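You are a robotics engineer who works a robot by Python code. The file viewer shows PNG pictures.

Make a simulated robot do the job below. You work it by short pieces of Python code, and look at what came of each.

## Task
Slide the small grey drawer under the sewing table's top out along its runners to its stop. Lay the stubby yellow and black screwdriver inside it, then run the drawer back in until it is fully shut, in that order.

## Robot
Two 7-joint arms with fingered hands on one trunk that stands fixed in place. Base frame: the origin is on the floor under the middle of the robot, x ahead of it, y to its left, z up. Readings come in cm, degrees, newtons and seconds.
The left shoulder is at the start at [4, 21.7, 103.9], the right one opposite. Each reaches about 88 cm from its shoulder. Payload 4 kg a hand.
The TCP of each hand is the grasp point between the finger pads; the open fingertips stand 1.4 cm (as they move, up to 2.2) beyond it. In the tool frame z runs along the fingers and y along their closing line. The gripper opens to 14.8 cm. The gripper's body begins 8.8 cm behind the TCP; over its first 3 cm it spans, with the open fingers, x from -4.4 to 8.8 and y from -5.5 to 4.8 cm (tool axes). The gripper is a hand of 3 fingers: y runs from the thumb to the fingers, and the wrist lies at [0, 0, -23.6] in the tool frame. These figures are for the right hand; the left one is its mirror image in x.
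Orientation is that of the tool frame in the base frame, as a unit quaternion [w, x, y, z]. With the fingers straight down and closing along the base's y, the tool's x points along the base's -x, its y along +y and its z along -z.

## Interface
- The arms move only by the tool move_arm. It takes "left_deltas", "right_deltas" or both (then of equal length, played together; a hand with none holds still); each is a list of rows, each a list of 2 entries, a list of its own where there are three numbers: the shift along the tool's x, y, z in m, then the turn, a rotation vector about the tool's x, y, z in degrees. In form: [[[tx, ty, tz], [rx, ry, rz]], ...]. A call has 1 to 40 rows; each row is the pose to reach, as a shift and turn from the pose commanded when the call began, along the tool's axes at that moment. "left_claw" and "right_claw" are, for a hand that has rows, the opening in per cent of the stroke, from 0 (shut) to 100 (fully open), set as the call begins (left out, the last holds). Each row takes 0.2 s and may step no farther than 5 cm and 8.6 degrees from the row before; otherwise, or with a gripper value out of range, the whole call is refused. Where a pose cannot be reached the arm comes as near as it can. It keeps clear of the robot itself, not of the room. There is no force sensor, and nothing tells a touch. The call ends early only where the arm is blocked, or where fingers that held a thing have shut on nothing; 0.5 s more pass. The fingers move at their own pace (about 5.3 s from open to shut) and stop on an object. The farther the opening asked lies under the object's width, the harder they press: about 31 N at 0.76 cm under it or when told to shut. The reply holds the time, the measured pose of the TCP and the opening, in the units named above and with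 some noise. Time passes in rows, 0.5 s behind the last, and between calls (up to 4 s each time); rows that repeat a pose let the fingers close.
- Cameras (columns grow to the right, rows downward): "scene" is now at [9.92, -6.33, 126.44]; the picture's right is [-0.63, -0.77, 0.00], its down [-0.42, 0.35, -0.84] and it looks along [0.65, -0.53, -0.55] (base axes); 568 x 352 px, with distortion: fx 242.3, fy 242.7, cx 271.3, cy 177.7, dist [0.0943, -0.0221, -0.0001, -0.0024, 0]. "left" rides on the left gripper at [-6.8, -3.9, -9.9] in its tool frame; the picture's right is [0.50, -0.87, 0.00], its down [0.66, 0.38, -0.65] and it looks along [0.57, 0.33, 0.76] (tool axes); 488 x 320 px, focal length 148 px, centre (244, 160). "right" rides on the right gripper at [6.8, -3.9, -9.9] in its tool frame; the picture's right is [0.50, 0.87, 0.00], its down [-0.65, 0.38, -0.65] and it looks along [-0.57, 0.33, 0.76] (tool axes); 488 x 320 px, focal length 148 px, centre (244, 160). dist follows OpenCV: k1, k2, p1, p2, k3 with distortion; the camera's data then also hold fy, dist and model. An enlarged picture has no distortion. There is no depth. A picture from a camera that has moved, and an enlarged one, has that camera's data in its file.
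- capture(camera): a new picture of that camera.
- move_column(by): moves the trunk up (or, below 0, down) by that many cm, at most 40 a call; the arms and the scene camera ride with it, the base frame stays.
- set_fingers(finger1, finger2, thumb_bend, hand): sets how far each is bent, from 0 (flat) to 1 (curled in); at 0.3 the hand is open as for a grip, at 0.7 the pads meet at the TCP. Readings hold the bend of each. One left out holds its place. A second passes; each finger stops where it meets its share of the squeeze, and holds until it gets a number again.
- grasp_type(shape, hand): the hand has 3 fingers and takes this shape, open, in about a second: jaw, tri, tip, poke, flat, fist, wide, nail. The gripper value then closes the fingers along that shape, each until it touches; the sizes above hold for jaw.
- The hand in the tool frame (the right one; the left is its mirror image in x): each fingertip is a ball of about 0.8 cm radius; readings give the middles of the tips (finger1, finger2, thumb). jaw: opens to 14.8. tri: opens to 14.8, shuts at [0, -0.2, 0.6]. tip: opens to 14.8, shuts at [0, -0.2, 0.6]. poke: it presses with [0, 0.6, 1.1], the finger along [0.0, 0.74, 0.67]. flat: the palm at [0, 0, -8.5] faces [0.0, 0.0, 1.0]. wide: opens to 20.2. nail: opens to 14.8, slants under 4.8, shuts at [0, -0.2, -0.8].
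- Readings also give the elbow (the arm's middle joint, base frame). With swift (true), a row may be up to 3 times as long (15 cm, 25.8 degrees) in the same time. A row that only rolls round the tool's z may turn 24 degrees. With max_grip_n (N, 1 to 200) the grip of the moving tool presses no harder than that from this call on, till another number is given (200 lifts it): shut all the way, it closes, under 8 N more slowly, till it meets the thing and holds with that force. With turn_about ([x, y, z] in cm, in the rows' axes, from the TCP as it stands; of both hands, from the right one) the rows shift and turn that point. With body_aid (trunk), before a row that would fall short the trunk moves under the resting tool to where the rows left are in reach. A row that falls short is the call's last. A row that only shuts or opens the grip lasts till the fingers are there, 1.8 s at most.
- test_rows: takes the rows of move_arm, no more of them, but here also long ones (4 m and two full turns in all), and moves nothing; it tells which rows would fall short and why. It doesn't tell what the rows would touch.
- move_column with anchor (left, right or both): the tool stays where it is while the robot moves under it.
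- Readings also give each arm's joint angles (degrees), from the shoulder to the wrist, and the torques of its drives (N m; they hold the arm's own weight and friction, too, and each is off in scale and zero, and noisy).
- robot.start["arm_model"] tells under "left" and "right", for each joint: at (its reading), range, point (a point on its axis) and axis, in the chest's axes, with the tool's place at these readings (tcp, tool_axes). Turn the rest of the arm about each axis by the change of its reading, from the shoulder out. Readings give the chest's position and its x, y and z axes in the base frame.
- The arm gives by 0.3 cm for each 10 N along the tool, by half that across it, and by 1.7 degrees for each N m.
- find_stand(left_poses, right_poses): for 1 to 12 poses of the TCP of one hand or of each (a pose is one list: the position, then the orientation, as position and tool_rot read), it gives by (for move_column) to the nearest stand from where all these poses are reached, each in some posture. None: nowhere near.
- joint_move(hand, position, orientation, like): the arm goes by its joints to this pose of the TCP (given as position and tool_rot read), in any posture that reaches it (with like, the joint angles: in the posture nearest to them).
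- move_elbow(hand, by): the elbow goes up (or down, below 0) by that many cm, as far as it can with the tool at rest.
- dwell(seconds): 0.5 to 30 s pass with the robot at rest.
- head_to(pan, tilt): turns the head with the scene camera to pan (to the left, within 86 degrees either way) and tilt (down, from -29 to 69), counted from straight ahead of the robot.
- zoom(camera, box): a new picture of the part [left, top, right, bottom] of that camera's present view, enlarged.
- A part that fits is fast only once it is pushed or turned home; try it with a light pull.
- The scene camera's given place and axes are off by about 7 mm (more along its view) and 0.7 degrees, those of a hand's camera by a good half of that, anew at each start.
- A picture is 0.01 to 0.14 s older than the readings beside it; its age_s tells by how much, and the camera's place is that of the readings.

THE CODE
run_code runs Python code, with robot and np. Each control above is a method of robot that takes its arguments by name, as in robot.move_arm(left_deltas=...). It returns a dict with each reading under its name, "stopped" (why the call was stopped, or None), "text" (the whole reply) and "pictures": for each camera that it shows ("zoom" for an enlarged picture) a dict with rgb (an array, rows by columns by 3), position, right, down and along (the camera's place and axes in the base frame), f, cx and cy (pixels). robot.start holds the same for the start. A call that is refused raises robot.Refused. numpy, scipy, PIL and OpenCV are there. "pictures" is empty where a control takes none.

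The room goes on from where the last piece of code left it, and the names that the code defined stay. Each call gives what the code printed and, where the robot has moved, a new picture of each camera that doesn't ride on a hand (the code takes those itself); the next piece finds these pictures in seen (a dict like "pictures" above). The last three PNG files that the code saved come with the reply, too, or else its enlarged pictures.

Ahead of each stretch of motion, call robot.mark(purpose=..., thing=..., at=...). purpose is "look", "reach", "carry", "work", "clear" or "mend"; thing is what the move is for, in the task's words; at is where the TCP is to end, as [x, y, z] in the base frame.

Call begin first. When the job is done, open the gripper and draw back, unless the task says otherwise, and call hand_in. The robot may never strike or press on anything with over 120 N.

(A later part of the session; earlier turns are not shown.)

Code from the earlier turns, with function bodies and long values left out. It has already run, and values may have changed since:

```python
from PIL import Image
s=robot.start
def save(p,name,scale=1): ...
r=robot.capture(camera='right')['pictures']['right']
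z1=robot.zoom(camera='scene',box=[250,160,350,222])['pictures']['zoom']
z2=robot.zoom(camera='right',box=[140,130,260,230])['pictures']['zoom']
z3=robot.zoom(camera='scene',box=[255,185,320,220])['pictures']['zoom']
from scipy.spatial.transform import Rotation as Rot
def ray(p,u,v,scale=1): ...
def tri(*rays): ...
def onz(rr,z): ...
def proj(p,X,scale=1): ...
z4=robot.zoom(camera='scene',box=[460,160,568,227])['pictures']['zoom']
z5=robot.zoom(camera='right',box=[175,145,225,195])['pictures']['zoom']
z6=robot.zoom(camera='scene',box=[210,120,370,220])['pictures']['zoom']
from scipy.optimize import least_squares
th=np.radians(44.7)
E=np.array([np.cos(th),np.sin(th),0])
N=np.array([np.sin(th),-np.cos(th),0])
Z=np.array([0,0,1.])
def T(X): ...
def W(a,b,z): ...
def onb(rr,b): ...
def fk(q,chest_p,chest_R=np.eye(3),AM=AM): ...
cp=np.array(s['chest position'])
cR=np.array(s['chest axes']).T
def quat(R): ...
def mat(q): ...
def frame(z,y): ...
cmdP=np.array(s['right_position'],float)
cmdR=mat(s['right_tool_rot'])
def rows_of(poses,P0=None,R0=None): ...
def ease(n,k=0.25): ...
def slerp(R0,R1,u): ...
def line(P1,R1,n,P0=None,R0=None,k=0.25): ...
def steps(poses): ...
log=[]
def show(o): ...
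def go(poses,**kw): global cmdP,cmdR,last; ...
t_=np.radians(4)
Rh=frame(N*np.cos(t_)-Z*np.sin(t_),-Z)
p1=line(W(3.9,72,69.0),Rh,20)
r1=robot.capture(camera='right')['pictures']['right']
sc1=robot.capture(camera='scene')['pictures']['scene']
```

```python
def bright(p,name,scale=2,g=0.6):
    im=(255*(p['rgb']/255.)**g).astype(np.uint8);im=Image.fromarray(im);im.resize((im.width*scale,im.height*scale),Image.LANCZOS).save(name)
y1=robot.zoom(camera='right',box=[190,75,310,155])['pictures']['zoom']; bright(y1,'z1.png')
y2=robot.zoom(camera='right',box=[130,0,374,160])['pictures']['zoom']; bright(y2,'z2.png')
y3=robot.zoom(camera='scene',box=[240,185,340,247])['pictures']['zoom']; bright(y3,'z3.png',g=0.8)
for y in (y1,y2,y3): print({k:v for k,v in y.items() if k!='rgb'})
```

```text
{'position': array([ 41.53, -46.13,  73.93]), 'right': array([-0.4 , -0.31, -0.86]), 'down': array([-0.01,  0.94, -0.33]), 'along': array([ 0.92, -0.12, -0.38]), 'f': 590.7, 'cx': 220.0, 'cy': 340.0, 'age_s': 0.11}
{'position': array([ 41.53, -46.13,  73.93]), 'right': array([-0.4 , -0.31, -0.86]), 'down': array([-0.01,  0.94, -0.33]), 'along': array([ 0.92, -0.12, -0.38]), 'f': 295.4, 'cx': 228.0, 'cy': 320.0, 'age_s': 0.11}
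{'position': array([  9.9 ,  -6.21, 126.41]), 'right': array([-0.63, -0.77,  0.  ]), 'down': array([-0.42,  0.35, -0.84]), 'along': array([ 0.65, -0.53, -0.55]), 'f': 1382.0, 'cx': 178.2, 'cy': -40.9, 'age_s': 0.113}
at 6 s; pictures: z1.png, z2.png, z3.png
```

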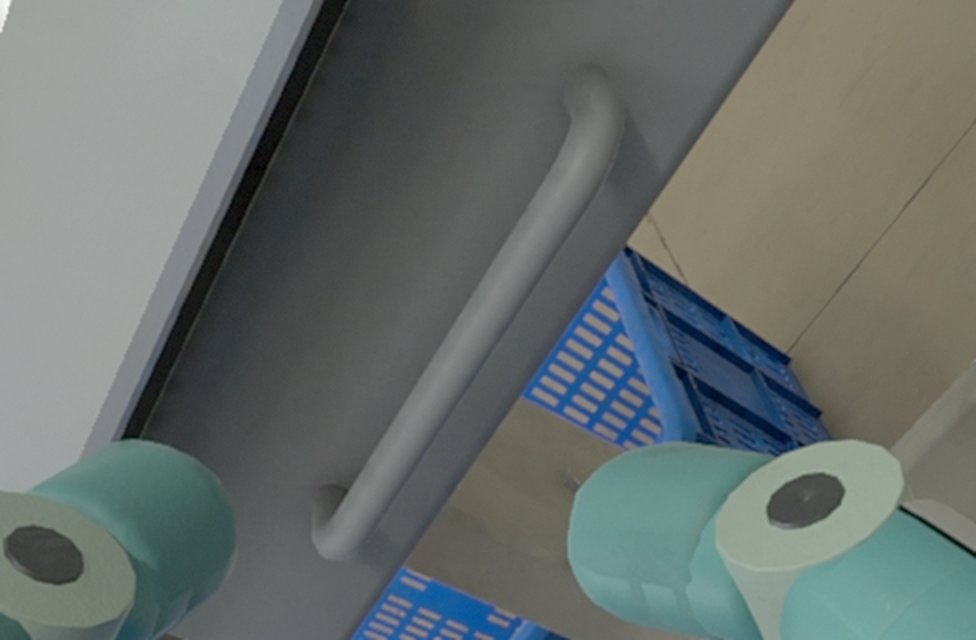

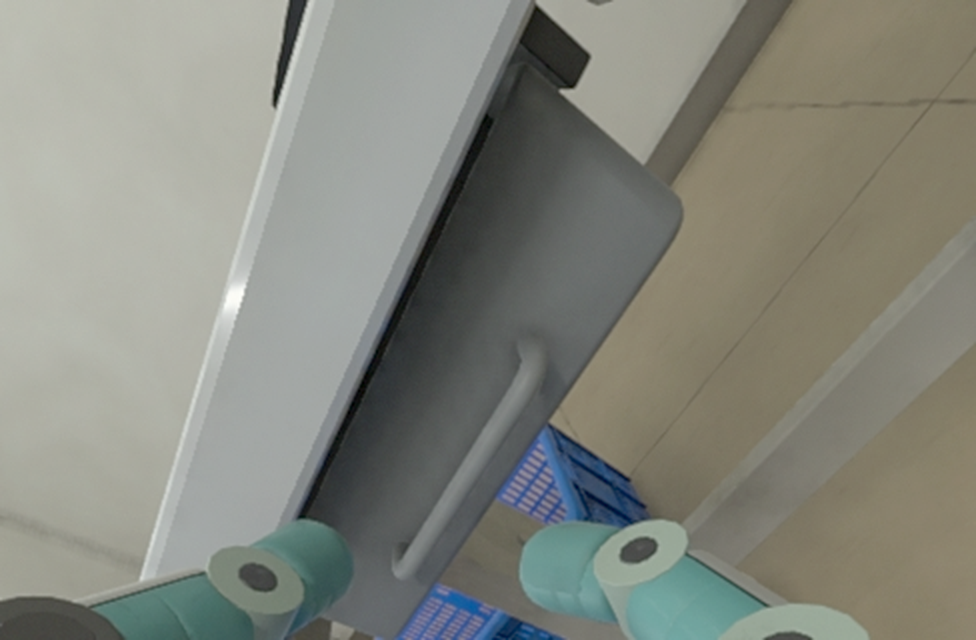

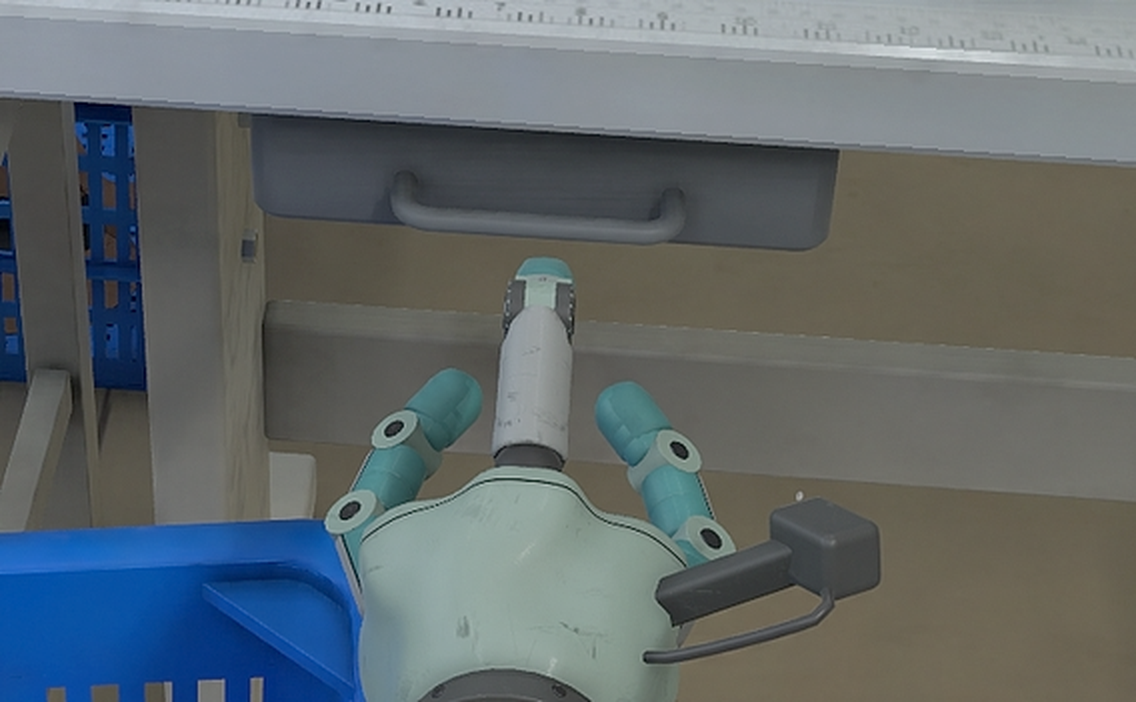

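```python
def corr(p,c):
    q=dict(p);B=np.stack([p['right'],p['down'],p['along']],1)
    q['position']=np.array(p['position'])+B@c[:3]
    B2=B@Rot.from_rotvec(np.radians(c[3:6])).as_matrix()
    q['right'],q['down'],q['along']=B2.T
    return q
def tips(o): return np.array(o['right_position'])+np.array(o['right_fingertips'])@mat(o['right_tool_rot']).T
o1=log[0]
OBS={ # name: list of (cam,pic,u,v,scale)
'Rbase':[('s',z3,770,346,2),('h',z5,408,281,2),('h',y1,588,92,2),('s',y3,674,197,2)],
'Lbase':[('s',z3,359,320,2),('h',z5,519,451,2),('h',y1,330,500,2),('s',y3,406,180,2)],
'tip':[('s',z1,691,206,2),('h',z5,171,430,2)],
'black':[('s',z1,741,203,2),('h',z5,142,404,2)],
'leather':[('s',z1,768,128,2),('h',z2,213,290,2)],
}
t0=tips(s);t1=tips(o1)
KN=[('s',y3,624,406,2,t1[0]),('s',y3,455,394,2,t1[1]),('s',y3,545,280,2,t1[2]),
('h',r1,543,285,2,t1[0]),('h',r1,479,357,2,t1[1]),('h',r1,413,283,2,t1[2]),
('h',r,688,222,2,t0[0]),('h',r,481,414,2,t0[1]),('h',r,268,219,2,t0[2])]
BAR=[('s',z3,420,383,2),('s',z3,700,401,2),('h',z5,487,312,2),('h',z5,547,408,2),('h',y1,560,205,2),('h',y1,380,487,2)]
def ba(OBS,KN,BAR):
    names=list(OBS)
    X0=[tri(*[ray(*ob[1:]) for ob in OBS[n]])[0] for n in names]
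    def rr(ob,x): return ray(corr(ob[1],x[:6] if ob[0]=='s' else x[6:12]),*ob[2:5])
    def f(x):
        res=[x[:3]/0.5,x[3:6]/0.5,x[6:9]/0.3,x[9:12]/0.3]
        for i,n in enumerate(names):
            X=x[15+3*i:18+3*i]
            for ob in OBS[n]:
                o,d=rr(ob,x);res.append(np.cross(X-o,d)/(0.06+0.0012*np.linalg.norm(X-o)))
        for ob in KN:
            o,d=rr(ob,x);res.append(np.cross(ob[5]-o,d)/0.15)
        for ob in BAR:
            o,d=rr(ob,x);e=E+N*x[14];n=np.cross(e,d);n/=np.linalg.norm(n);P=W(4,x[12],x[13])
            res.append([(P-o)@n/(0.05+0.0012*np.linalg.norm(P-o))])
        return np.concatenate(res)
    sol=least_squares(f,np.concatenate([np.zeros(12),[81,68.5,0]]+X0))
    x=sol.x;sd=np.sqrt(np.diag(np.linalg.inv(sol.jac.T@sol.jac)))
    print('cost',sol.cost,'scene',x[:6],'hand',x[6:12]);print('bar',x[12:15],sd[12:15])
    for i,n in enumerate(names): print(n,T(x[15+3*i:18+3*i]),sd[15+3*i:18+3*i])
    return x
x=ba(OBS,KN,BAR);cs,ch=x[:6],x[6:12]
S=lambda p:corr(p,cs);H=lambda p:corr(p,ch)
for ob in KN: print(ob[0],ob[2:4],proj((S if ob[0]=='s' else H)(ob[1]),ob[5],2))
def eline(*rs):
    A=[];b=[]
    for o,d in rs:
        n=np.cross(E,d);n/=np.linalg.norm(n);A.append([n@N,n[2]]);b.append(n@o)
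    return np.linalg.lstsq(np.array(A),np.array(b),rcond=None)[0]
print('table lower edge',eline(ray(S(z3),568,238,2),ray(H(y1),195,200,2)))
print('table upper edge',eline(ray(S(z3),568,118,2),ray(H(y2),240,310,2)))
pts=np.array([onz(ray(S(sc1),u,v,2.5),76.3) for u,v in [(570,460),(893,481),(1190,501),(1405,512)]]);print(T(pts))
print(T(np.array([onz(ray(S(z1),0,306,2),76.1),onz(ray(S(z1),1135,363,2),76.1),onz(ray(S(z4),215,425,2),76.1),onz(ray(S(z4),1040,475,2),76.1)])))
```

```text
cost 17.106132422493538 scene [-0.15  0.61 -0.14 -0.54 -0.18  0.04] hand [ 0.28 -0.69  0.34 -0.21  0.49 -0.12]
bar [80.4  67.72 -0.  ] [0.24 0.13 0.03]
Rbase [-0.08 82.41 67.66] [0.22 0.16 0.14]
Lbase [ 8.71 82.38 67.72] [0.25 0.11 0.13]
tip [-3.72 85.65 76.63] [0.31 0.19 0.26]
black [-5.26 85.48 77.  ] [0.31 0.19 0.26]
leather [-6.52 91.68 76.04] [0.37 0.23 0.29]
s (624, 406) [[622.25 407.38]]
s (455, 394) [[456.08 394.52]]
s (545, 280) [[545.01 286.23]]
h (543, 285) [[543.91 284.49]]
h (479, 357) [[482.69 355.99]]
h (413, 283) [[420.15 283.78]]
h (688, 222) [[677.72 218.1 ]]
h (481, 414) [[476.1  413.05]]
h (268, 219) [[259.95 217.53]]
table lower edge [79.42 72.58]
table upper edge [79.59 75.48]
[[ 25.63  79.47  76.3 ]
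 [-18.88  79.25  76.3 ]
 [-53.97  79.09  76.3 ]
 [-76.71  79.69  76.3 ]]
[[ 17.55  78.66  76.1 ]
 [-16.76  79.33  76.1 ]
 [-52.97  78.98  76.1 ]
 [-75.48  79.02  76.1 ]]
at 6 s; pictures: none, as the robot has not moved
```

```python
P1=np.array(o1['right_position']);R1=mat(o1['right_tool_rot'])
def totool(X,P=P1,R=R1): return (X-P)@R
for lab,KN_ in (('all',KN),('scene tips only',KN[:3]),('closed',KN[:6]),('far finger',KN[:3]+[KN[4],KN[7]])):
    print('==',lab)
    x=ba(OBS,KN_,BAR);cs,ch=x[:6],x[6:12]
    for a,b in (((679,451),(581,275)),((712,539),(653,327))):
        X,e=tri(ray(S(y3),*a,2),ray(H(r1),*b,2));X=totool(X);print('joint',X,'radial',X[:2]@[0.866,0.5],'lat',X[:2]@[0.5,-0.866],e)
    print('table lower edge',eline(ray(S(z3),568,238,2),ray(H(y1),195,200,2)))
y4=robot.zoom(camera='right',box=[100,110,230,195])['pictures']['zoom']; bright(y4,'z1.png')
y5=robot.zoom(camera='right',box=[240,110,370,195])['pictures']['zoom']; bright(y5,'z2.png')
```

```text
== all
cost 17.106132422493538 scene [-0.15  0.61 -0.14 -0.54 -0.18  0.04] hand [ 0.28 -0.69  0.34 -0.21  0.49 -0.12]
bar [80.4  67.72 -0.  ] [0.24 0.13 0.03]
Rbase [-0.08 82.41 67.66] [0.22 0.16 0.14]
Lbase [ 8.71 82.38 67.72] [0.25 0.11 0.13]
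tip [-3.72 85.65 76.63] [0.31 0.19 0.26]
black [-5.26 85.48 77.  ] [0.31 0.19 0.26]
leather [-6.52 91.68 76.04] [0.37 0.23 0.29]
joint [ 4.19  1.25 -1.28] radial 4.258602680721905 lat 1.011282025088601 [0.06, 0.06]
joint [ 5.12  1.72 -4.37] radial 5.2950198097738275 lat 1.0735335507643562 [0.1, 0.1]
table lower edge [79.42 72.58]
== scene tips only
cost 5.650589223375553 scene [-0.12  0.52 -0.13 -0.65 -0.24 -0.09] hand [ 0.44 -0.35  0.07  0.11  0.43  0.02]
bar [80.55 67.45 -0.  ] [0.25 0.19 0.03]
Rbase [-0.07 82.53 67.42] [0.23 0.18 0.19]
Lbase [ 8.8  82.43 67.54] [0.25 0.14 0.17]
tip [-3.66 85.74 76.54] [0.32 0.2  0.27]
black [-5.2  85.58 76.91] [0.32 0.21 0.27]
leather [-6.46 91.85 75.9 ] [0.37 0.25 0.3 ]
joint [ 4.14  1.58 -1.17] radial 4.376159817428006 lat 0.6988898121952163 [0.08, 0.08]
joint [ 5.15  1.6  -4.81] radial 5.260704311502314 lat 1.195158421367098 [0.08, 0.08]
table lower edge [79.49 72.44]
== closed
cost 8.195847596864457 scene [-0.16  0.55 -0.09 -0.61 -0.16  0.05] hand [ 0.49 -0.59  0.29 -0.07  0.33 -0.04]
bar [80.49 67.54  0.  ] [0.24 0.14 0.03]
Rbase [-0.12 82.48 67.49] [0.22 0.17 0.15]
Lbase [ 8.71 82.46 67.57] [0.25 0.11 0.13]
tip [-3.73 85.68 76.55] [0.32 0.2  0.26]
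black [-5.27 85.51 76.92] [0.31 0.2  0.26]
leather [-6.54 91.75 75.93] [0.37 0.24 0.3 ]
joint [ 4.19  1.55 -1.07] radial 4.4056099424573985 lat 0.7540165354250336 [0.01, 0.01]
joint [ 5.16  1.85 -4.39] radial 5.392395268245785 lat 0.974788480768201 [0.01, 0.01]
table lower edge [79.53 72.43]
== far finger
cost 10.91908363993553 scene [-0.15  0.58 -0.11 -0.58 -0.17  0.06] hand [ 0.34 -0.61  0.25 -0.14  0.46  0.04]
bar [80.45 67.64  0.  ] [0.25 0.16 0.03]
Rbase [-0.1  82.45 67.57] [0.22 0.18 0.16]
Lbase [ 8.72 82.41 67.66] [0.25 0.13 0.15]
tip [-3.73 85.7  76.56] [0.31 0.2  0.26]
black [-5.27 85.54 76.93] [0.31 0.2  0.26]
leather [-6.54 91.76 75.95] [0.37 0.25 0.3 ]
joint [ 4.19  1.38 -1.22] radial 4.312448339570183 lat 0.9013853189016356 [0.03, 0.03]
joint [ 5.14  1.73 -4.46] radial 5.311306894159243 lat 1.0707094010246412 [0.05, 0.05]
table lower edge [79.44 72.53]
at 6 s; pictures: z1.png, z2.png
```

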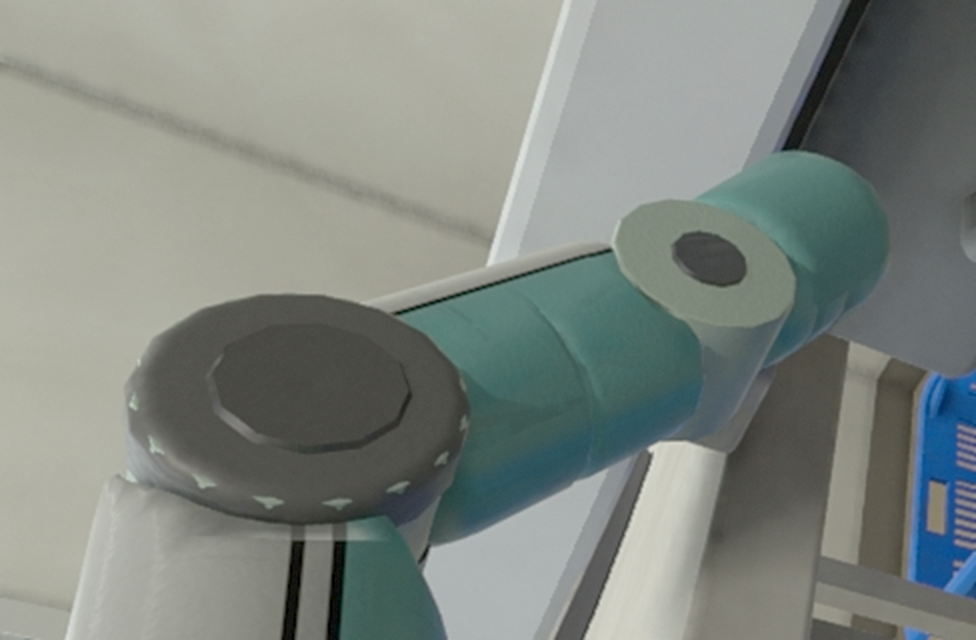

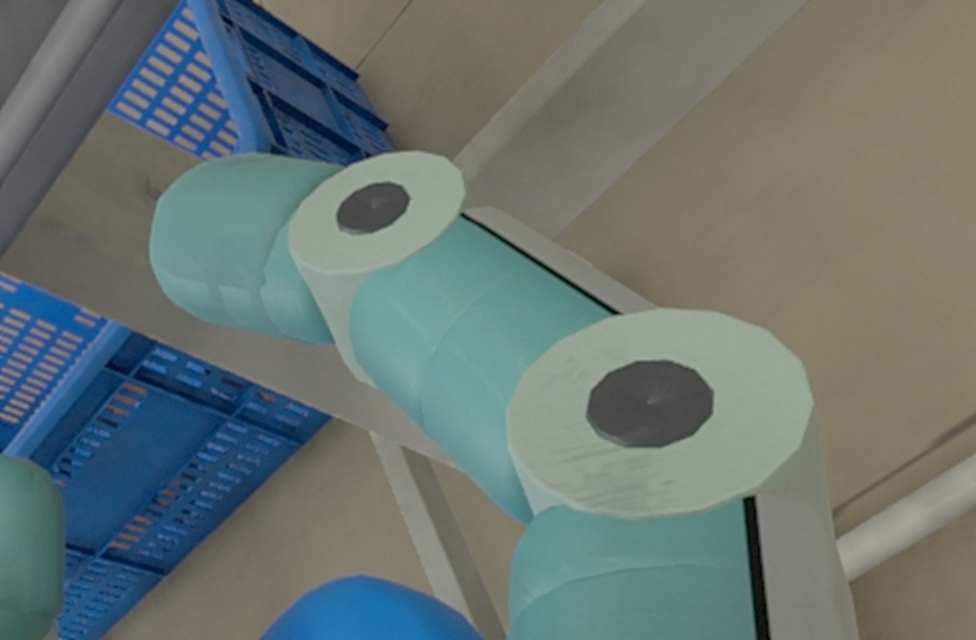

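```python
x=ba(OBS,KN[:6],BAR);cs,ch=x[:6],x[6:12]
P0=cmdP.copy();Pt=W(4.4,78.5,66.9)
ps=[]
for u in ease(6):
    w=1-(1-u)**2
    t=T(P0)+(T(Pt)-T(P0))*np.array([w,u,w]);ps.append((W(*t),Rh))
o2=go(ps,right_claw=22)
r2=robot.capture(camera='right')['pictures']['right']; bright(r2,'r.png')
w1=robot.zoom(camera='right',box=[190,105,310,190])['pictures']['zoom']; bright(w1,'z1.png')
w3=robot.zoom(camera='scene',box=[255,185,320,225])['pictures']['zoom']; bright(w3,'z3.png',g=0.8)
pts=[W(-0.12,82.48,67.5),W(8.71,82.46,67.57),W(2,80.49,67.54),W(4.3,80.49,67.54),W(7,80.49,67.54)]+list(tips(o2))
print(proj(H(w1),pts,2));print(proj(S(w3),pts,2))
```

```text
cost 8.195847596864457 scene [-0.16  0.55 -0.09 -0.61 -0.16  0.05] hand [ 0.49 -0.59  0.29 -0.07  0.33 -0.04]
bar [80.49 67.54  0.  ] [0.24 0.14 0.03]
Rbase [-0.12 82.48 67.49] [0.22 0.17 0.15]
Lbase [ 8.71 82.46 67.57] [0.25 0.11 0.13]
tip [-3.73 85.68 76.55] [0.32 0.2  0.26]
black [-5.27 85.51 76.92] [0.31 0.2  0.26]
leather [-6.54 91.75 75.93] [0.37 0.24 0.3 ]
t 7.7 stopped None T [ 4.47 78.34 67.1 ] cmd [ 4.4 78.5 66.9] err [ 0.07 -0.16  0.2 ] rot err [-0.03  0.06 -0.  ]
  right_gripper_width 3.23
  right_bend [0.61, 0.61, 0.61]
  right_fingertips [[2.11, 1.21, 0.59], [-2.03, 1.19, 0.59], [-0.04, -2.46, 0.58]]
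  right_joint angles [13.3, 5.7, 19.2, 81.5, 103.4, 31.6, 61.0]
  right_joint torques [10.9, 5.23, 0.2, 6.17, -0.18, -0.31, -0.12]
  chest position [0.42, -0.16, 103.81]
  elbow T [-7.8  29.15 69.38]
[[540.45 -96.29]
 [230.25 407.38]
 [456.35 134.4 ]
 [361.74 281.69]
 [271.04 422.89]
 [582.87 301.11]
 [398.99 526.19]
 [194.17 303.15]]
[[771.34 303.04]
 [362.43 273.89]
 [669.83 354.76]
 [561.13 347.39]
 [434.14 338.79]
 [646.41 465.77]
 [450.38 451.16]
 [550.93 317.03]]
at 8 s; pictures: scene, r.png, z1.png, z3.png
```

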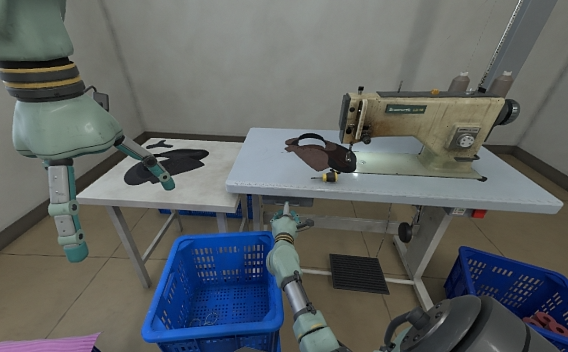

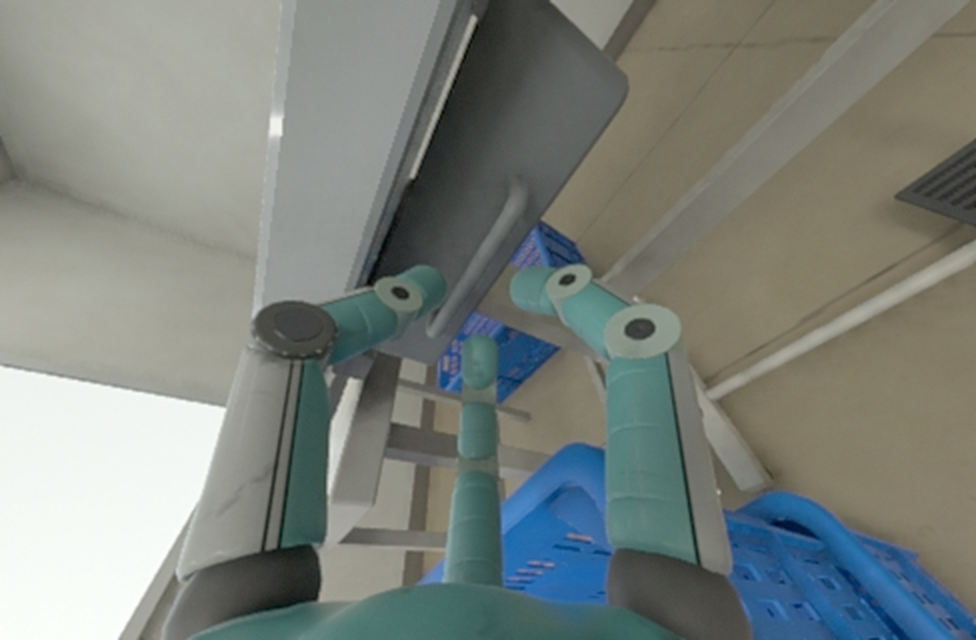

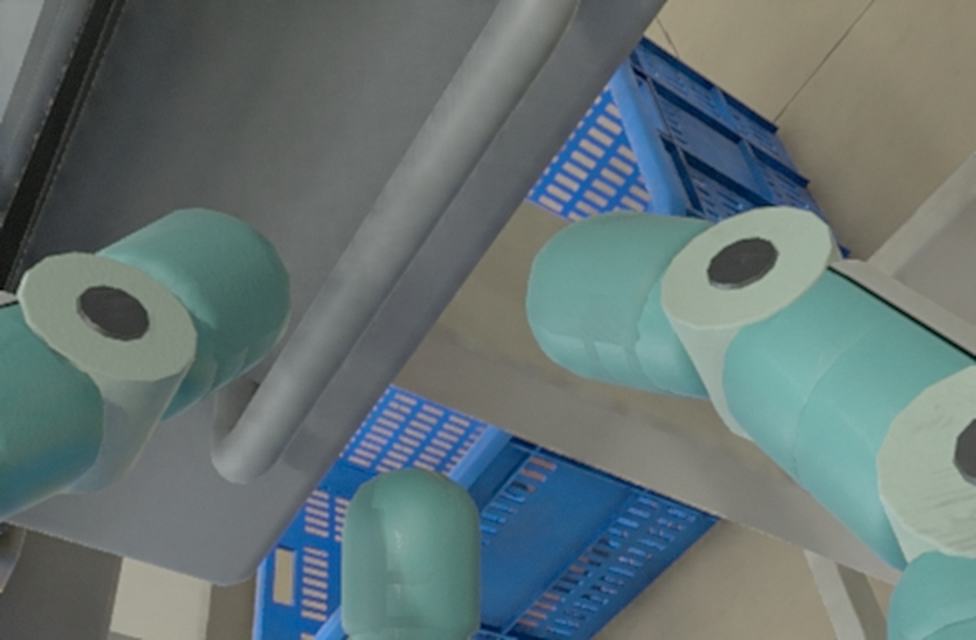

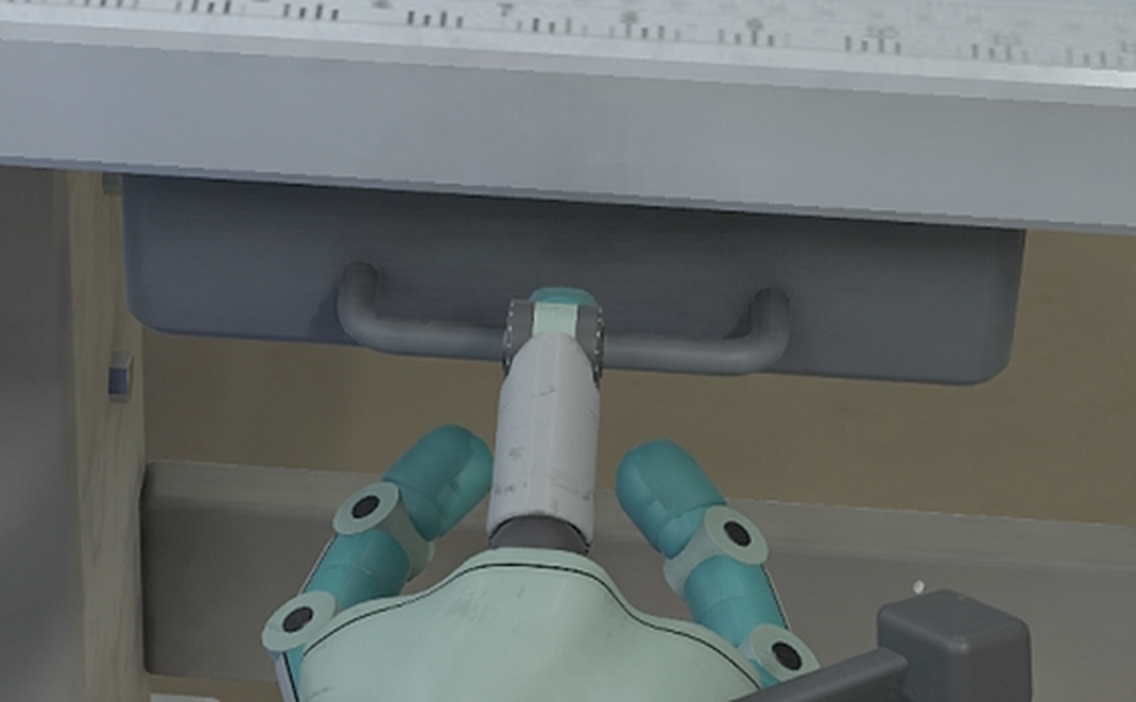

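```python
robot.mark(purpose='reach',thing='handle of the small grey drawer',at=W(4.4,80.7,67.1).tolist())
o3=go(line(W(4.4,80.8,66.95),Rh,3))
o4=go([(cmdP,cmdR)],right_claw=0,max_grip_n=20)
w1=robot.zoom(camera='right',box=[170,100,320,200])['pictures']['zoom']; bright(w1,'z1.png')
w3=robot.zoom(camera='scene',box=[255,185,320,225])['pictures']['zoom']; bright(w3,'z3.png',g=0.8)
print(o4['text'])
```

```text
t 8.8 stopped None T [ 4.56 80.65 67.29] cmd [ 4.4  80.8  66.95] err [ 0.16 -0.15  0.34] rot err [-0.03  0.06 -0.  ]
  right_gripper_width 3.23
  right_bend [0.61, 0.61, 0.61]
  right_fingertips [[2.11, 1.21, 0.59], [-2.03, 1.19, 0.59], [-0.04, -2.46, 0.58]]
  right_joint angles [16.4, 7.6, 19.5, 76.6, 102.3, 30.1, 63.7]
  right_joint torques [11.08, 5.72, 0.19, 6.53, -0.18, -0.18, -0.08]
  chest position [0.43, -0.17, 103.81]
  elbow T [-7.24 31.47 69.95]
t 11.4 stopped None T [ 4.45 80.71 67.2 ] cmd [ 4.4  80.8  66.95] err [ 0.05 -0.09  0.25] rot err [-0.17  0.03 -0.12]
  right_gripper_width 0.58
  right_bend [0.71, 0.71, 0.68]
  right_fingertips [[0.58, 0.13, 0.42], [-0.52, 0.2, 0.36], [0.02, -0.86, 0.33]]
  right_joint angles [16.4, 7.6, 19.4, 76.7, 102.5, 30.2, 63.5]
  right_joint torques [13.18, 6.55, -0.07, 8.65, -0.64, -0.6, -0.09]
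  chest position [0.53, -0.22, 103.84]
  elbow T [-7.24 31.47 69.95]
clock: 11.4
left_position: [45.07, -4.9, 103.58]
left_tool_rot: [0.0, 0.0, 1.0, 0.001]
left_gripper_width: 14.8
left_shape: jaw
left_bend: [0.3, 0.3, 0.3]
left_fingertips: [[-7.09, 4.05, 0.61], [7.09, 4.15, 0.47], [0.01, -8.19, 0.61]]
left_joint angles: [121.1, 4.2, -91.1, 78.7, -100.6, 119.6, -54.5]
left_joint torques: [17.0, 2.58, 5.69, -1.23, 0.08, -0.14, 0.08]
left_elbow: [35.36, 21.32, 122.54]
right_position: [59.93, -54.24, 67.2]
right_tool_rot: [0.258, -0.279, 0.677, -0.63]
right_gripper_width: 0.58
right_shape: jaw
right_bend: [0.71, 0.71, 0.68]
right_fingertips: [[0.58, 0.13, 0.42], [-0.52, 0.2, 0.36], [0.02, -0.86, 0.33]]
right_joint angles: [16.4, 7.6, 19.4, 76.7, 102.5, 30.2, 63.5]
right_joint torques: [13.18, 6.55, -0.07, 8.65, -0.64, -0.6, -0.09]
right_elbow: [16.99, -27.46, 69.95]
right joints allow a turn about the tool's z of: [60.0, -250.0]
trunk travel left (down, up): [-20.8, 29.8]
chest position: [0.53, -0.22, 103.84]
chest axes: [[1.0, 0.0, -0.0049], [0.0, 1.0, 0.0018], [0.0049, -0.0018, 1.0]]
head pan, tilt: [-39.4, 33.0]
at 11 s; pictures: scene, z1.png, z3.png
```

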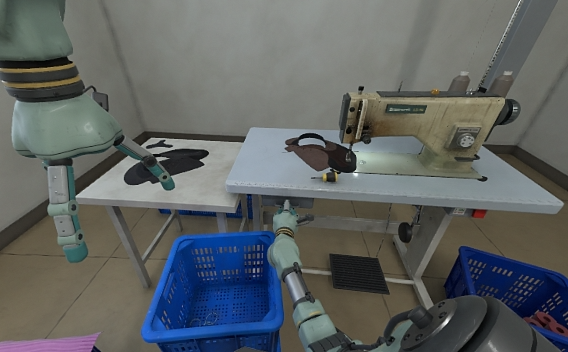

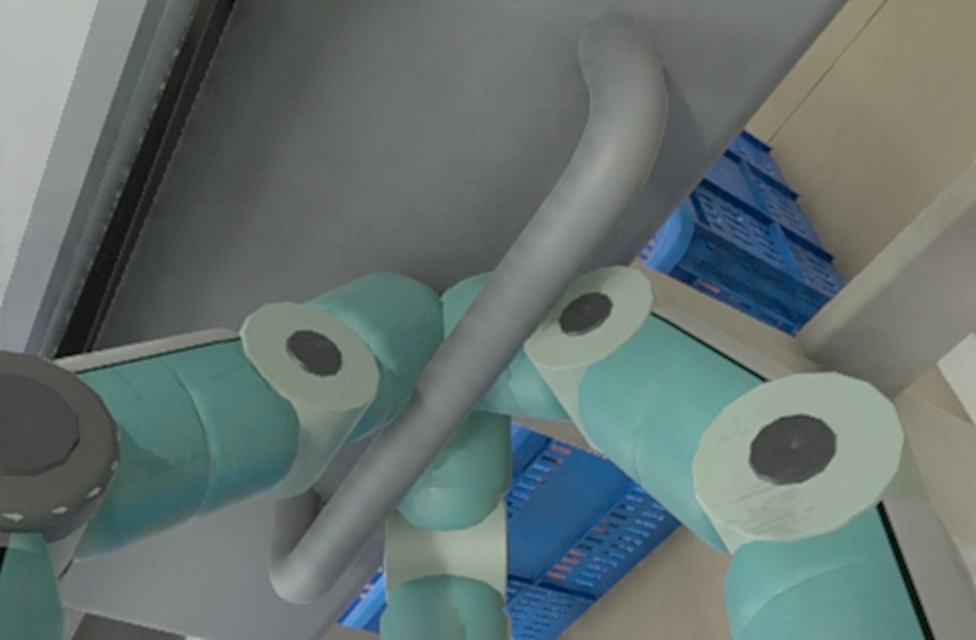

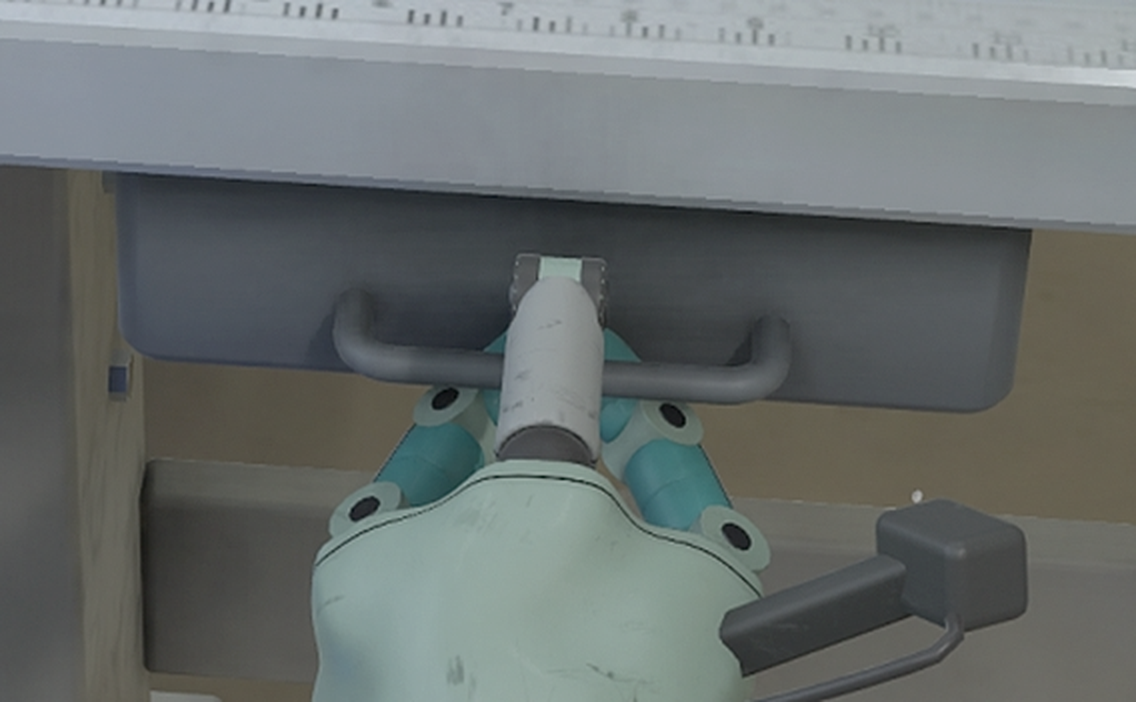

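```python
def jac(o):
    q=np.array(o['right_joint angles'],float);cp=np.array(o['chest position']);cR=np.array(o['chest axes']).T
    P0=fk(q,cp,cR)[0];J=np.zeros((3,7))
    for i in range(7):
        d=np.zeros(7);d[i]=0.01;J[:,i]=(fk(q+d,cp,cR)[0]-P0)/100/np.radians(0.01)
    return J
def dF(o,oref):
    dt=np.array(o['right_joint torques'])-np.array(oref['right_joint torques'])
    return T(np.linalg.lstsq(jac(o).T,dt,rcond=None)[0])
print('dF on closing',dF(o4,o3))
robot.mark(purpose='work',thing='small grey drawer: slide out to its stop',at=W(4.4,62,67.2).tolist())
o5=go(line(W(4.4,72.8,66.9),Rh,8))
print(dF(o5,o4),dF(o5,o1))
r3=robot.capture(camera='right')['pictures']['right']; bright(r3,'r.png')
w3=robot.zoom(camera='scene',box=[240,185,340,247])['pictures']['zoom']; bright(w3,'z3.png',g=0.8)
```

```text
dF on closing [ 0.11 -1.5   4.37]
t 13.6 stopped None T [ 4.4  72.67 67.11] cmd [ 4.4 72.8 66.9] err [-0.   -0.13  0.21] rot err [-0.14 -0.05 -0.05]
  right_gripper_width 0.57
  right_bend [0.71, 0.72, 0.68]
  right_fingertips [[0.58, 0.13, 0.42], [-0.52, 0.2, 0.36], [0.02, -0.86, 0.33]]
  right_joint angles [6.3, 0.9, 17.8, 92.6, 103.9, 34.9, 56.0]
  right_joint torques [10.08, 2.46, -1.59, 8.32, -0.51, -1.05, -0.11]
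  chest position [0.43, -0.17, 103.72]
  elbow T [-8.64 23.98 67.83]
[  0.54 -12.35  -0.48] [ 2.83 -4.    4.31]
at 14 s; pictures: scene, r.png, z3.png
```

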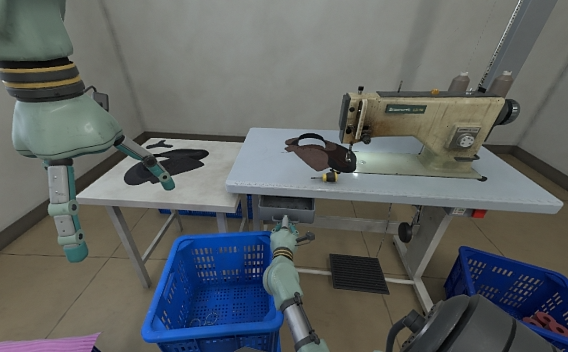

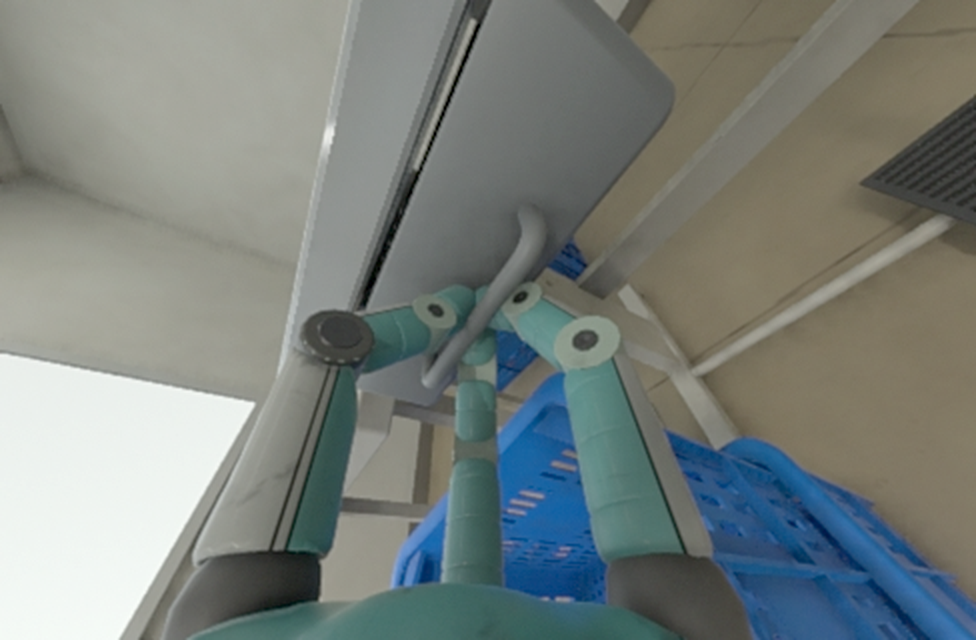

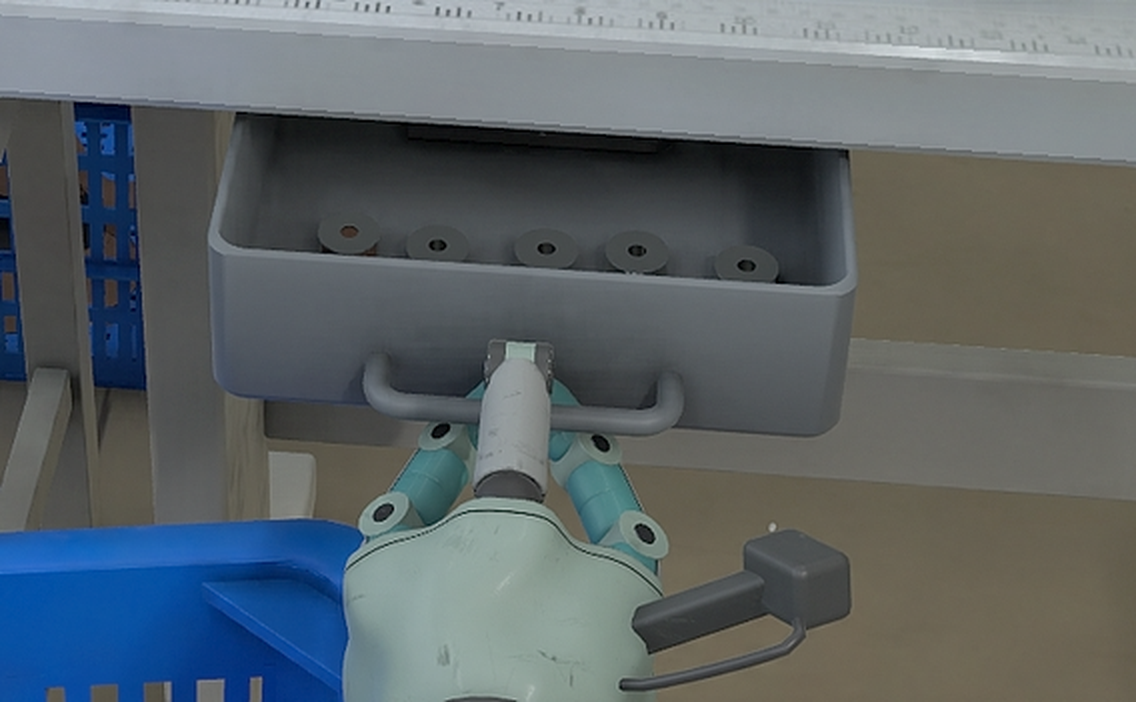

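```python
def quiet(poses,**kw):
    global cmdP,cmdR,last
    o=robot.move_arm(right_deltas=rows_of(poses),**kw)
    cmdP,cmdR=poses[-1][0].copy(),poses[-1][1].copy();last=o;log.append(o)
    return o
def pull(until,step=1.3):
    while T(cmdP)[1]-step>until:
        prev=last
        o=quiet([(cmdP-N*step/2,Rh),(cmdP-N*step,Rh)])
        e=T(np.array(o['right_position'])-cmdP);f=dF(o,prev)
        print(T(cmdP),e,f,o['right_gripper_width'],o['right_joint torques'],o['stopped'])
        if o['stopped'] or e[1]>0.2 or f[1]<-7 or abs(o['right_gripper_width']-0.57)>0.25: return True
    return False
print(pull(60))
show(last)
r3=robot.capture(camera='right')['pictures']['right']; bright(r3,'r.png')
w3=robot.zoom(camera='scene',box=[235,188,340,253])['pictures']['zoom']; bright(w3,'z3.png',g=0.8)
```

```text
[ 4.4 71.5 66.9] [ 0.03 -0.2   0.2 ] [-0.41 -0.27 -0.97] 0.57 [9.5, 2.09, -1.24, 7.79, -0.63, -1.02, -0.09] None
[ 4.4 70.2 66.9] [ 0.05 -0.16  0.2 ] [ 0.25 -1.52  0.96] 0.57 [9.61, 1.89, -1.61, 8.29, -0.57, -1.2, -0.12] None
[ 4.4 68.9 66.9] [ 0.03 -0.12  0.19] [-0.71 -2.24 -0.88] 0.57 [8.46, 1.14, -1.46, 7.82, -0.62, -1.25, -0.06] None
[ 4.4 67.6 66.9] [ 0.1  -0.11  0.17] [ 0.08 -0.83  0.04] 0.57 [8.2, 1.08, -1.76, 7.83, -0.65, -1.3, -0.05] None
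[ 4.4 66.3 66.9] [-0.05 -0.08  0.29] [-1.07 -0.03 -0.58] 0.57 [7.38, 1.72, -1.61, 7.55, -0.6, -1.19, -0.13] None
[ 4.4 65.  66.9] [-0.03 -0.1   0.17] [-0.9  -0.28  0.2 ] 0.56 [7.11, 2.0, -1.3, 7.6, -0.77, -1.11, -0.02] None
[ 4.4 63.7 66.9] [ 0.05 -0.04  0.26] [ 0.49 -2.23  2.19] 0.56 [7.62, 1.73, -1.81, 8.63, -1.03, -1.58, -0.08] None
[ 4.4 62.4 66.9] [ 0.01 -0.08  0.35] [ 1.2  -1.88 -1.3 ] 0.56 [7.13, 0.24, -2.42, 8.04, -0.79, -1.62, -0.05] None
[ 4.4 61.1 66.9] [-0.11 -0.31  0.18] [-1.88 -2.51  0.06] 0.56 [5.96, 0.1, -2.08, 8.07, -0.85, -1.45, -0.05] None
False
t 21.5 stopped None T [ 4.29 60.79 67.08] cmd [ 4.4 61.1 66.9] err [-0.11 -0.31  0.18] rot err [-0.18  0.21  0.06]
  right_gripper_width 0.56
  right_bend [0.71, 0.72, 0.68]
  right_fingertips [[0.65, 0.13, 0.41], [-0.43, 0.14, 0.31], [0.02, -0.86, 0.33]]
  right_joint angles [-8.9, 0.4, 2.9, 108.6, 92.8, 52.0, 58.3]
  right_joint torques [5.96, 0.1, -2.08, 8.07, -0.85, -1.45, -0.05]
  chest position [0.37, -0.29, 103.86]
  elbow T [-14.48  16.47  67.23]
at 22 s; pictures: scene, r.png, z3.png
```

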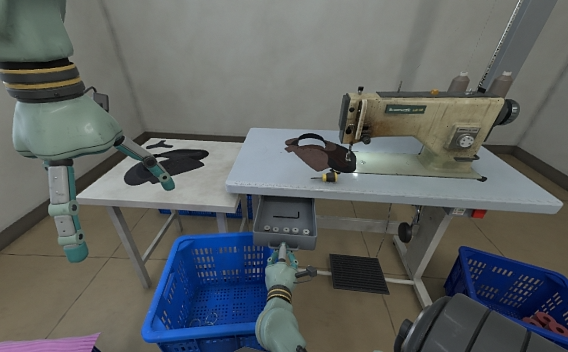

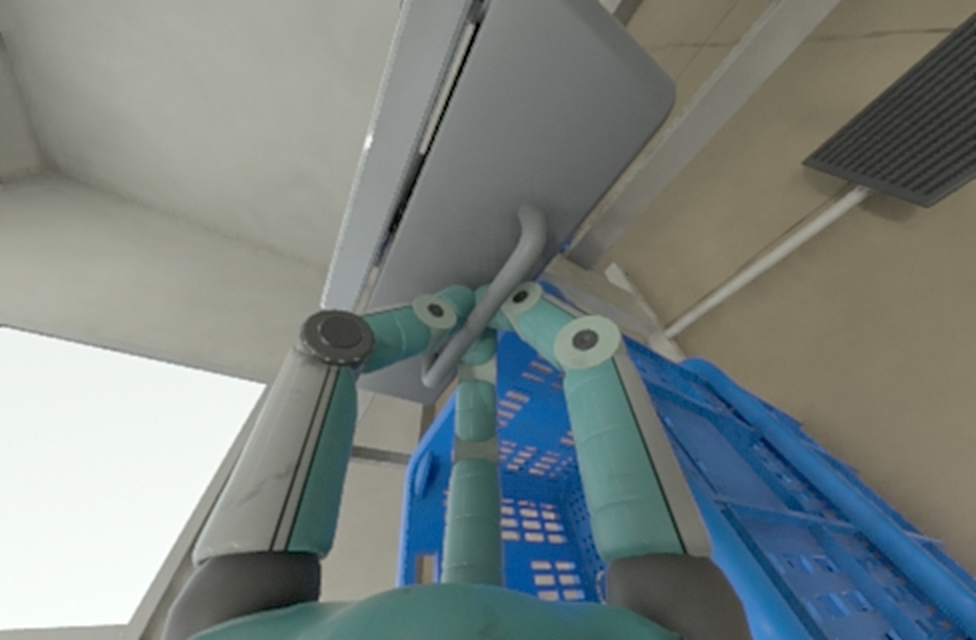

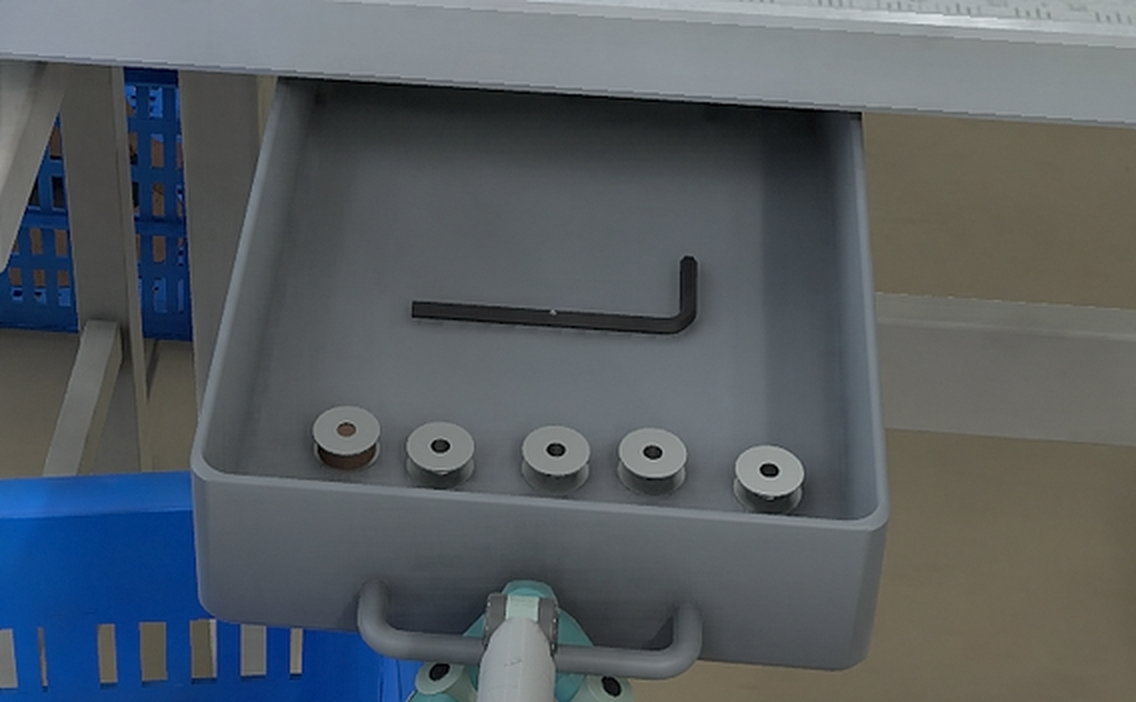

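```python
def Rtilt(t): t=np.radians(t);return frame(N*np.cos(t)-Z*np.sin(t),-Z)
for tmax in (4,15,25,35):
    ps=[(W(4.4,61.1-i,66.9),Rtilt(4+(tmax-4)*min(1,i/10))) for i in range(1,17)]
    print(tmax,robot.test_rows(right_deltas=rows_of(ps))['text'])
for dz in (3,6,10):
    ps=[(W(4.4,61.1-i,66.9+dz*max(0,min(1,(i-4)/4))),Rtilt(4+20*max(0,min(1,(i-4)/6)))) for i in range(1,17)]
    print('dz',dz,robot.test_rows(right_deltas=rows_of(ps))['text'])
```

```text
4 right hand would fall short: row 9, 10, 11, 12, 13, 14, 15, 16 (row 9: the arm would meet the robot's body; short by 1.0 cm and 0.0 degrees; no clear posture reaches the last pose from here; it does with the tool turned by [21.0, 21.0, 0.0] degrees about the base axes; with body_aid the robot looks for a place from which the rows are in reach)
right fingertips at the last pose, as now bent (base frame): [[34.6, -29.4, 66.8], [35.3, -28.7, 66.8], [35.0, -29.0, 67.8]]
15 right hand would fall short: row 9, 10, 11, 12, 13, 14, 15, 16 (row 9: the arm would meet the robot's body; short by 1.0 cm and 1.0 degrees; no clear posture reaches the last pose from here; it does with the tool turned by [21.0, 21.0, 0.0] degrees about the base axes; with body_aid the robot looks for a place from which the rows are in reach)
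right fingertips at the last pose, as now bent (base frame): [[34.6, -29.4, 66.7], [35.3, -28.7, 66.7], [35.1, -29.1, 67.7]]
25 right hand would fall short: row 12, 13, 14, 15, 16 (row 12: the arm would meet the robot's body; short by 0.9 cm and 0.0 degrees; no clear posture reaches the last pose from here; it does with the tool turned by [11.0, 11.0, 0.0] degrees about the base axes; with body_aid the robot looks for a place from which the rows are in reach)
right fingertips at the last pose, as now bent (base frame): [[34.5, -29.4, 66.7], [35.2, -28.7, 66.7], [35.2, -29.2, 67.6]]
35 every row is in reach
right fingertips at the last pose, as now bent (base frame): [[34.5, -29.3, 66.6], [35.2, -28.6, 66.6], [35.3, -29.2, 67.5]]
dz 3 right hand would fall short: row 15, 16 (row 15: the arm would meet the robot's body; short by 1.0 cm and 0.0 degrees; no clear posture reaches the last pose from here; it does with the tool turned by [9.0, -9.0, 27.0] degrees about the base axes; with body_aid the robot looks for a place from which the rows are in reach)
right fingertips at the last pose, as now bent (base frame): [[34.5, -29.4, 69.7], [35.2, -28.7, 69.7], [35.2, -29.2, 70.6]]
dz 6 every row is in reach
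right fingertips at the last pose, as now bent (base frame): [[34.5, -29.4, 72.7], [35.2, -28.7, 72.7], [35.2, -29.2, 73.6]]
dz 10 right hand would fall short: row 10, 11, 12, 13, 14, 15, 16 (row 10: joint 4 at its end (1 is at the shoulder); short by 0.7 cm and 2.0 degrees; the last pose is in reach with the trunk moved by 5.0 cm; with body_aid the robot looks for a place from which the rows are in reach)
right fingertips at the last pose, as now bent (base frame): [[34.5, -29.4, 76.7], [35.2, -28.6, 76.7], [35.2, -29.2, 77.6]]
at 22 s; pictures: scene
```

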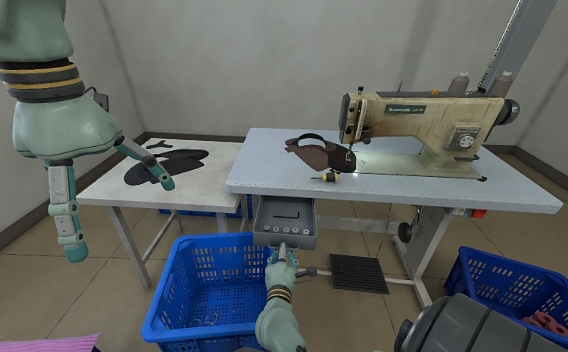

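```python
print(pull(55.5))
show(last)
r3=robot.capture(camera='right')['pictures']['right']; bright(r3,'r.png')
w4=robot.zoom(camera='scene',box=[225,188,345,263])['pictures']['zoom']; bright(w4,'z3.png',g=0.7)
```

```text
[ 4.4 59.8 66.9] [-0.04 -0.26  0.25] [ 0.72 -1.58  0.22] 0.56 [5.82, -0.46, -2.61, 8.11, -0.98, -1.85, -0.04] None
[ 4.4 58.5 66.9] [-0.12  0.7   0.31] [ -2.78 -20.15   0.77] 0.48 [0.19, -3.88, -6.11, 8.53, -1.05, -0.95, -0.1] None
True
t 23.5 stopped None T [ 4.28 59.2  67.21] cmd [ 4.4 58.5 66.9] err [-0.12  0.7   0.31] rot err [ 0.12  0.21 -0.06]
  right_gripper_width 0.48
  right_bend [0.71, 0.71, 0.68]
  right_fingertips [[0.63, 0.25, 0.44], [-0.53, 0.32, 0.54], [-0.05, -0.89, 0.36]]
  right_joint angles [-10.9, 1.5, -0.7, 110.6, 90.1, 56.5, 58.6]
  right_joint torques [0.19, -3.88, -6.11, 8.53, -1.05, -0.95, -0.1]
  chest position [0.76, -0.44, 103.75]
  elbow T [-16.06  16.2   67.54]
at 24 s; pictures: scene, r.png, z3.png
```

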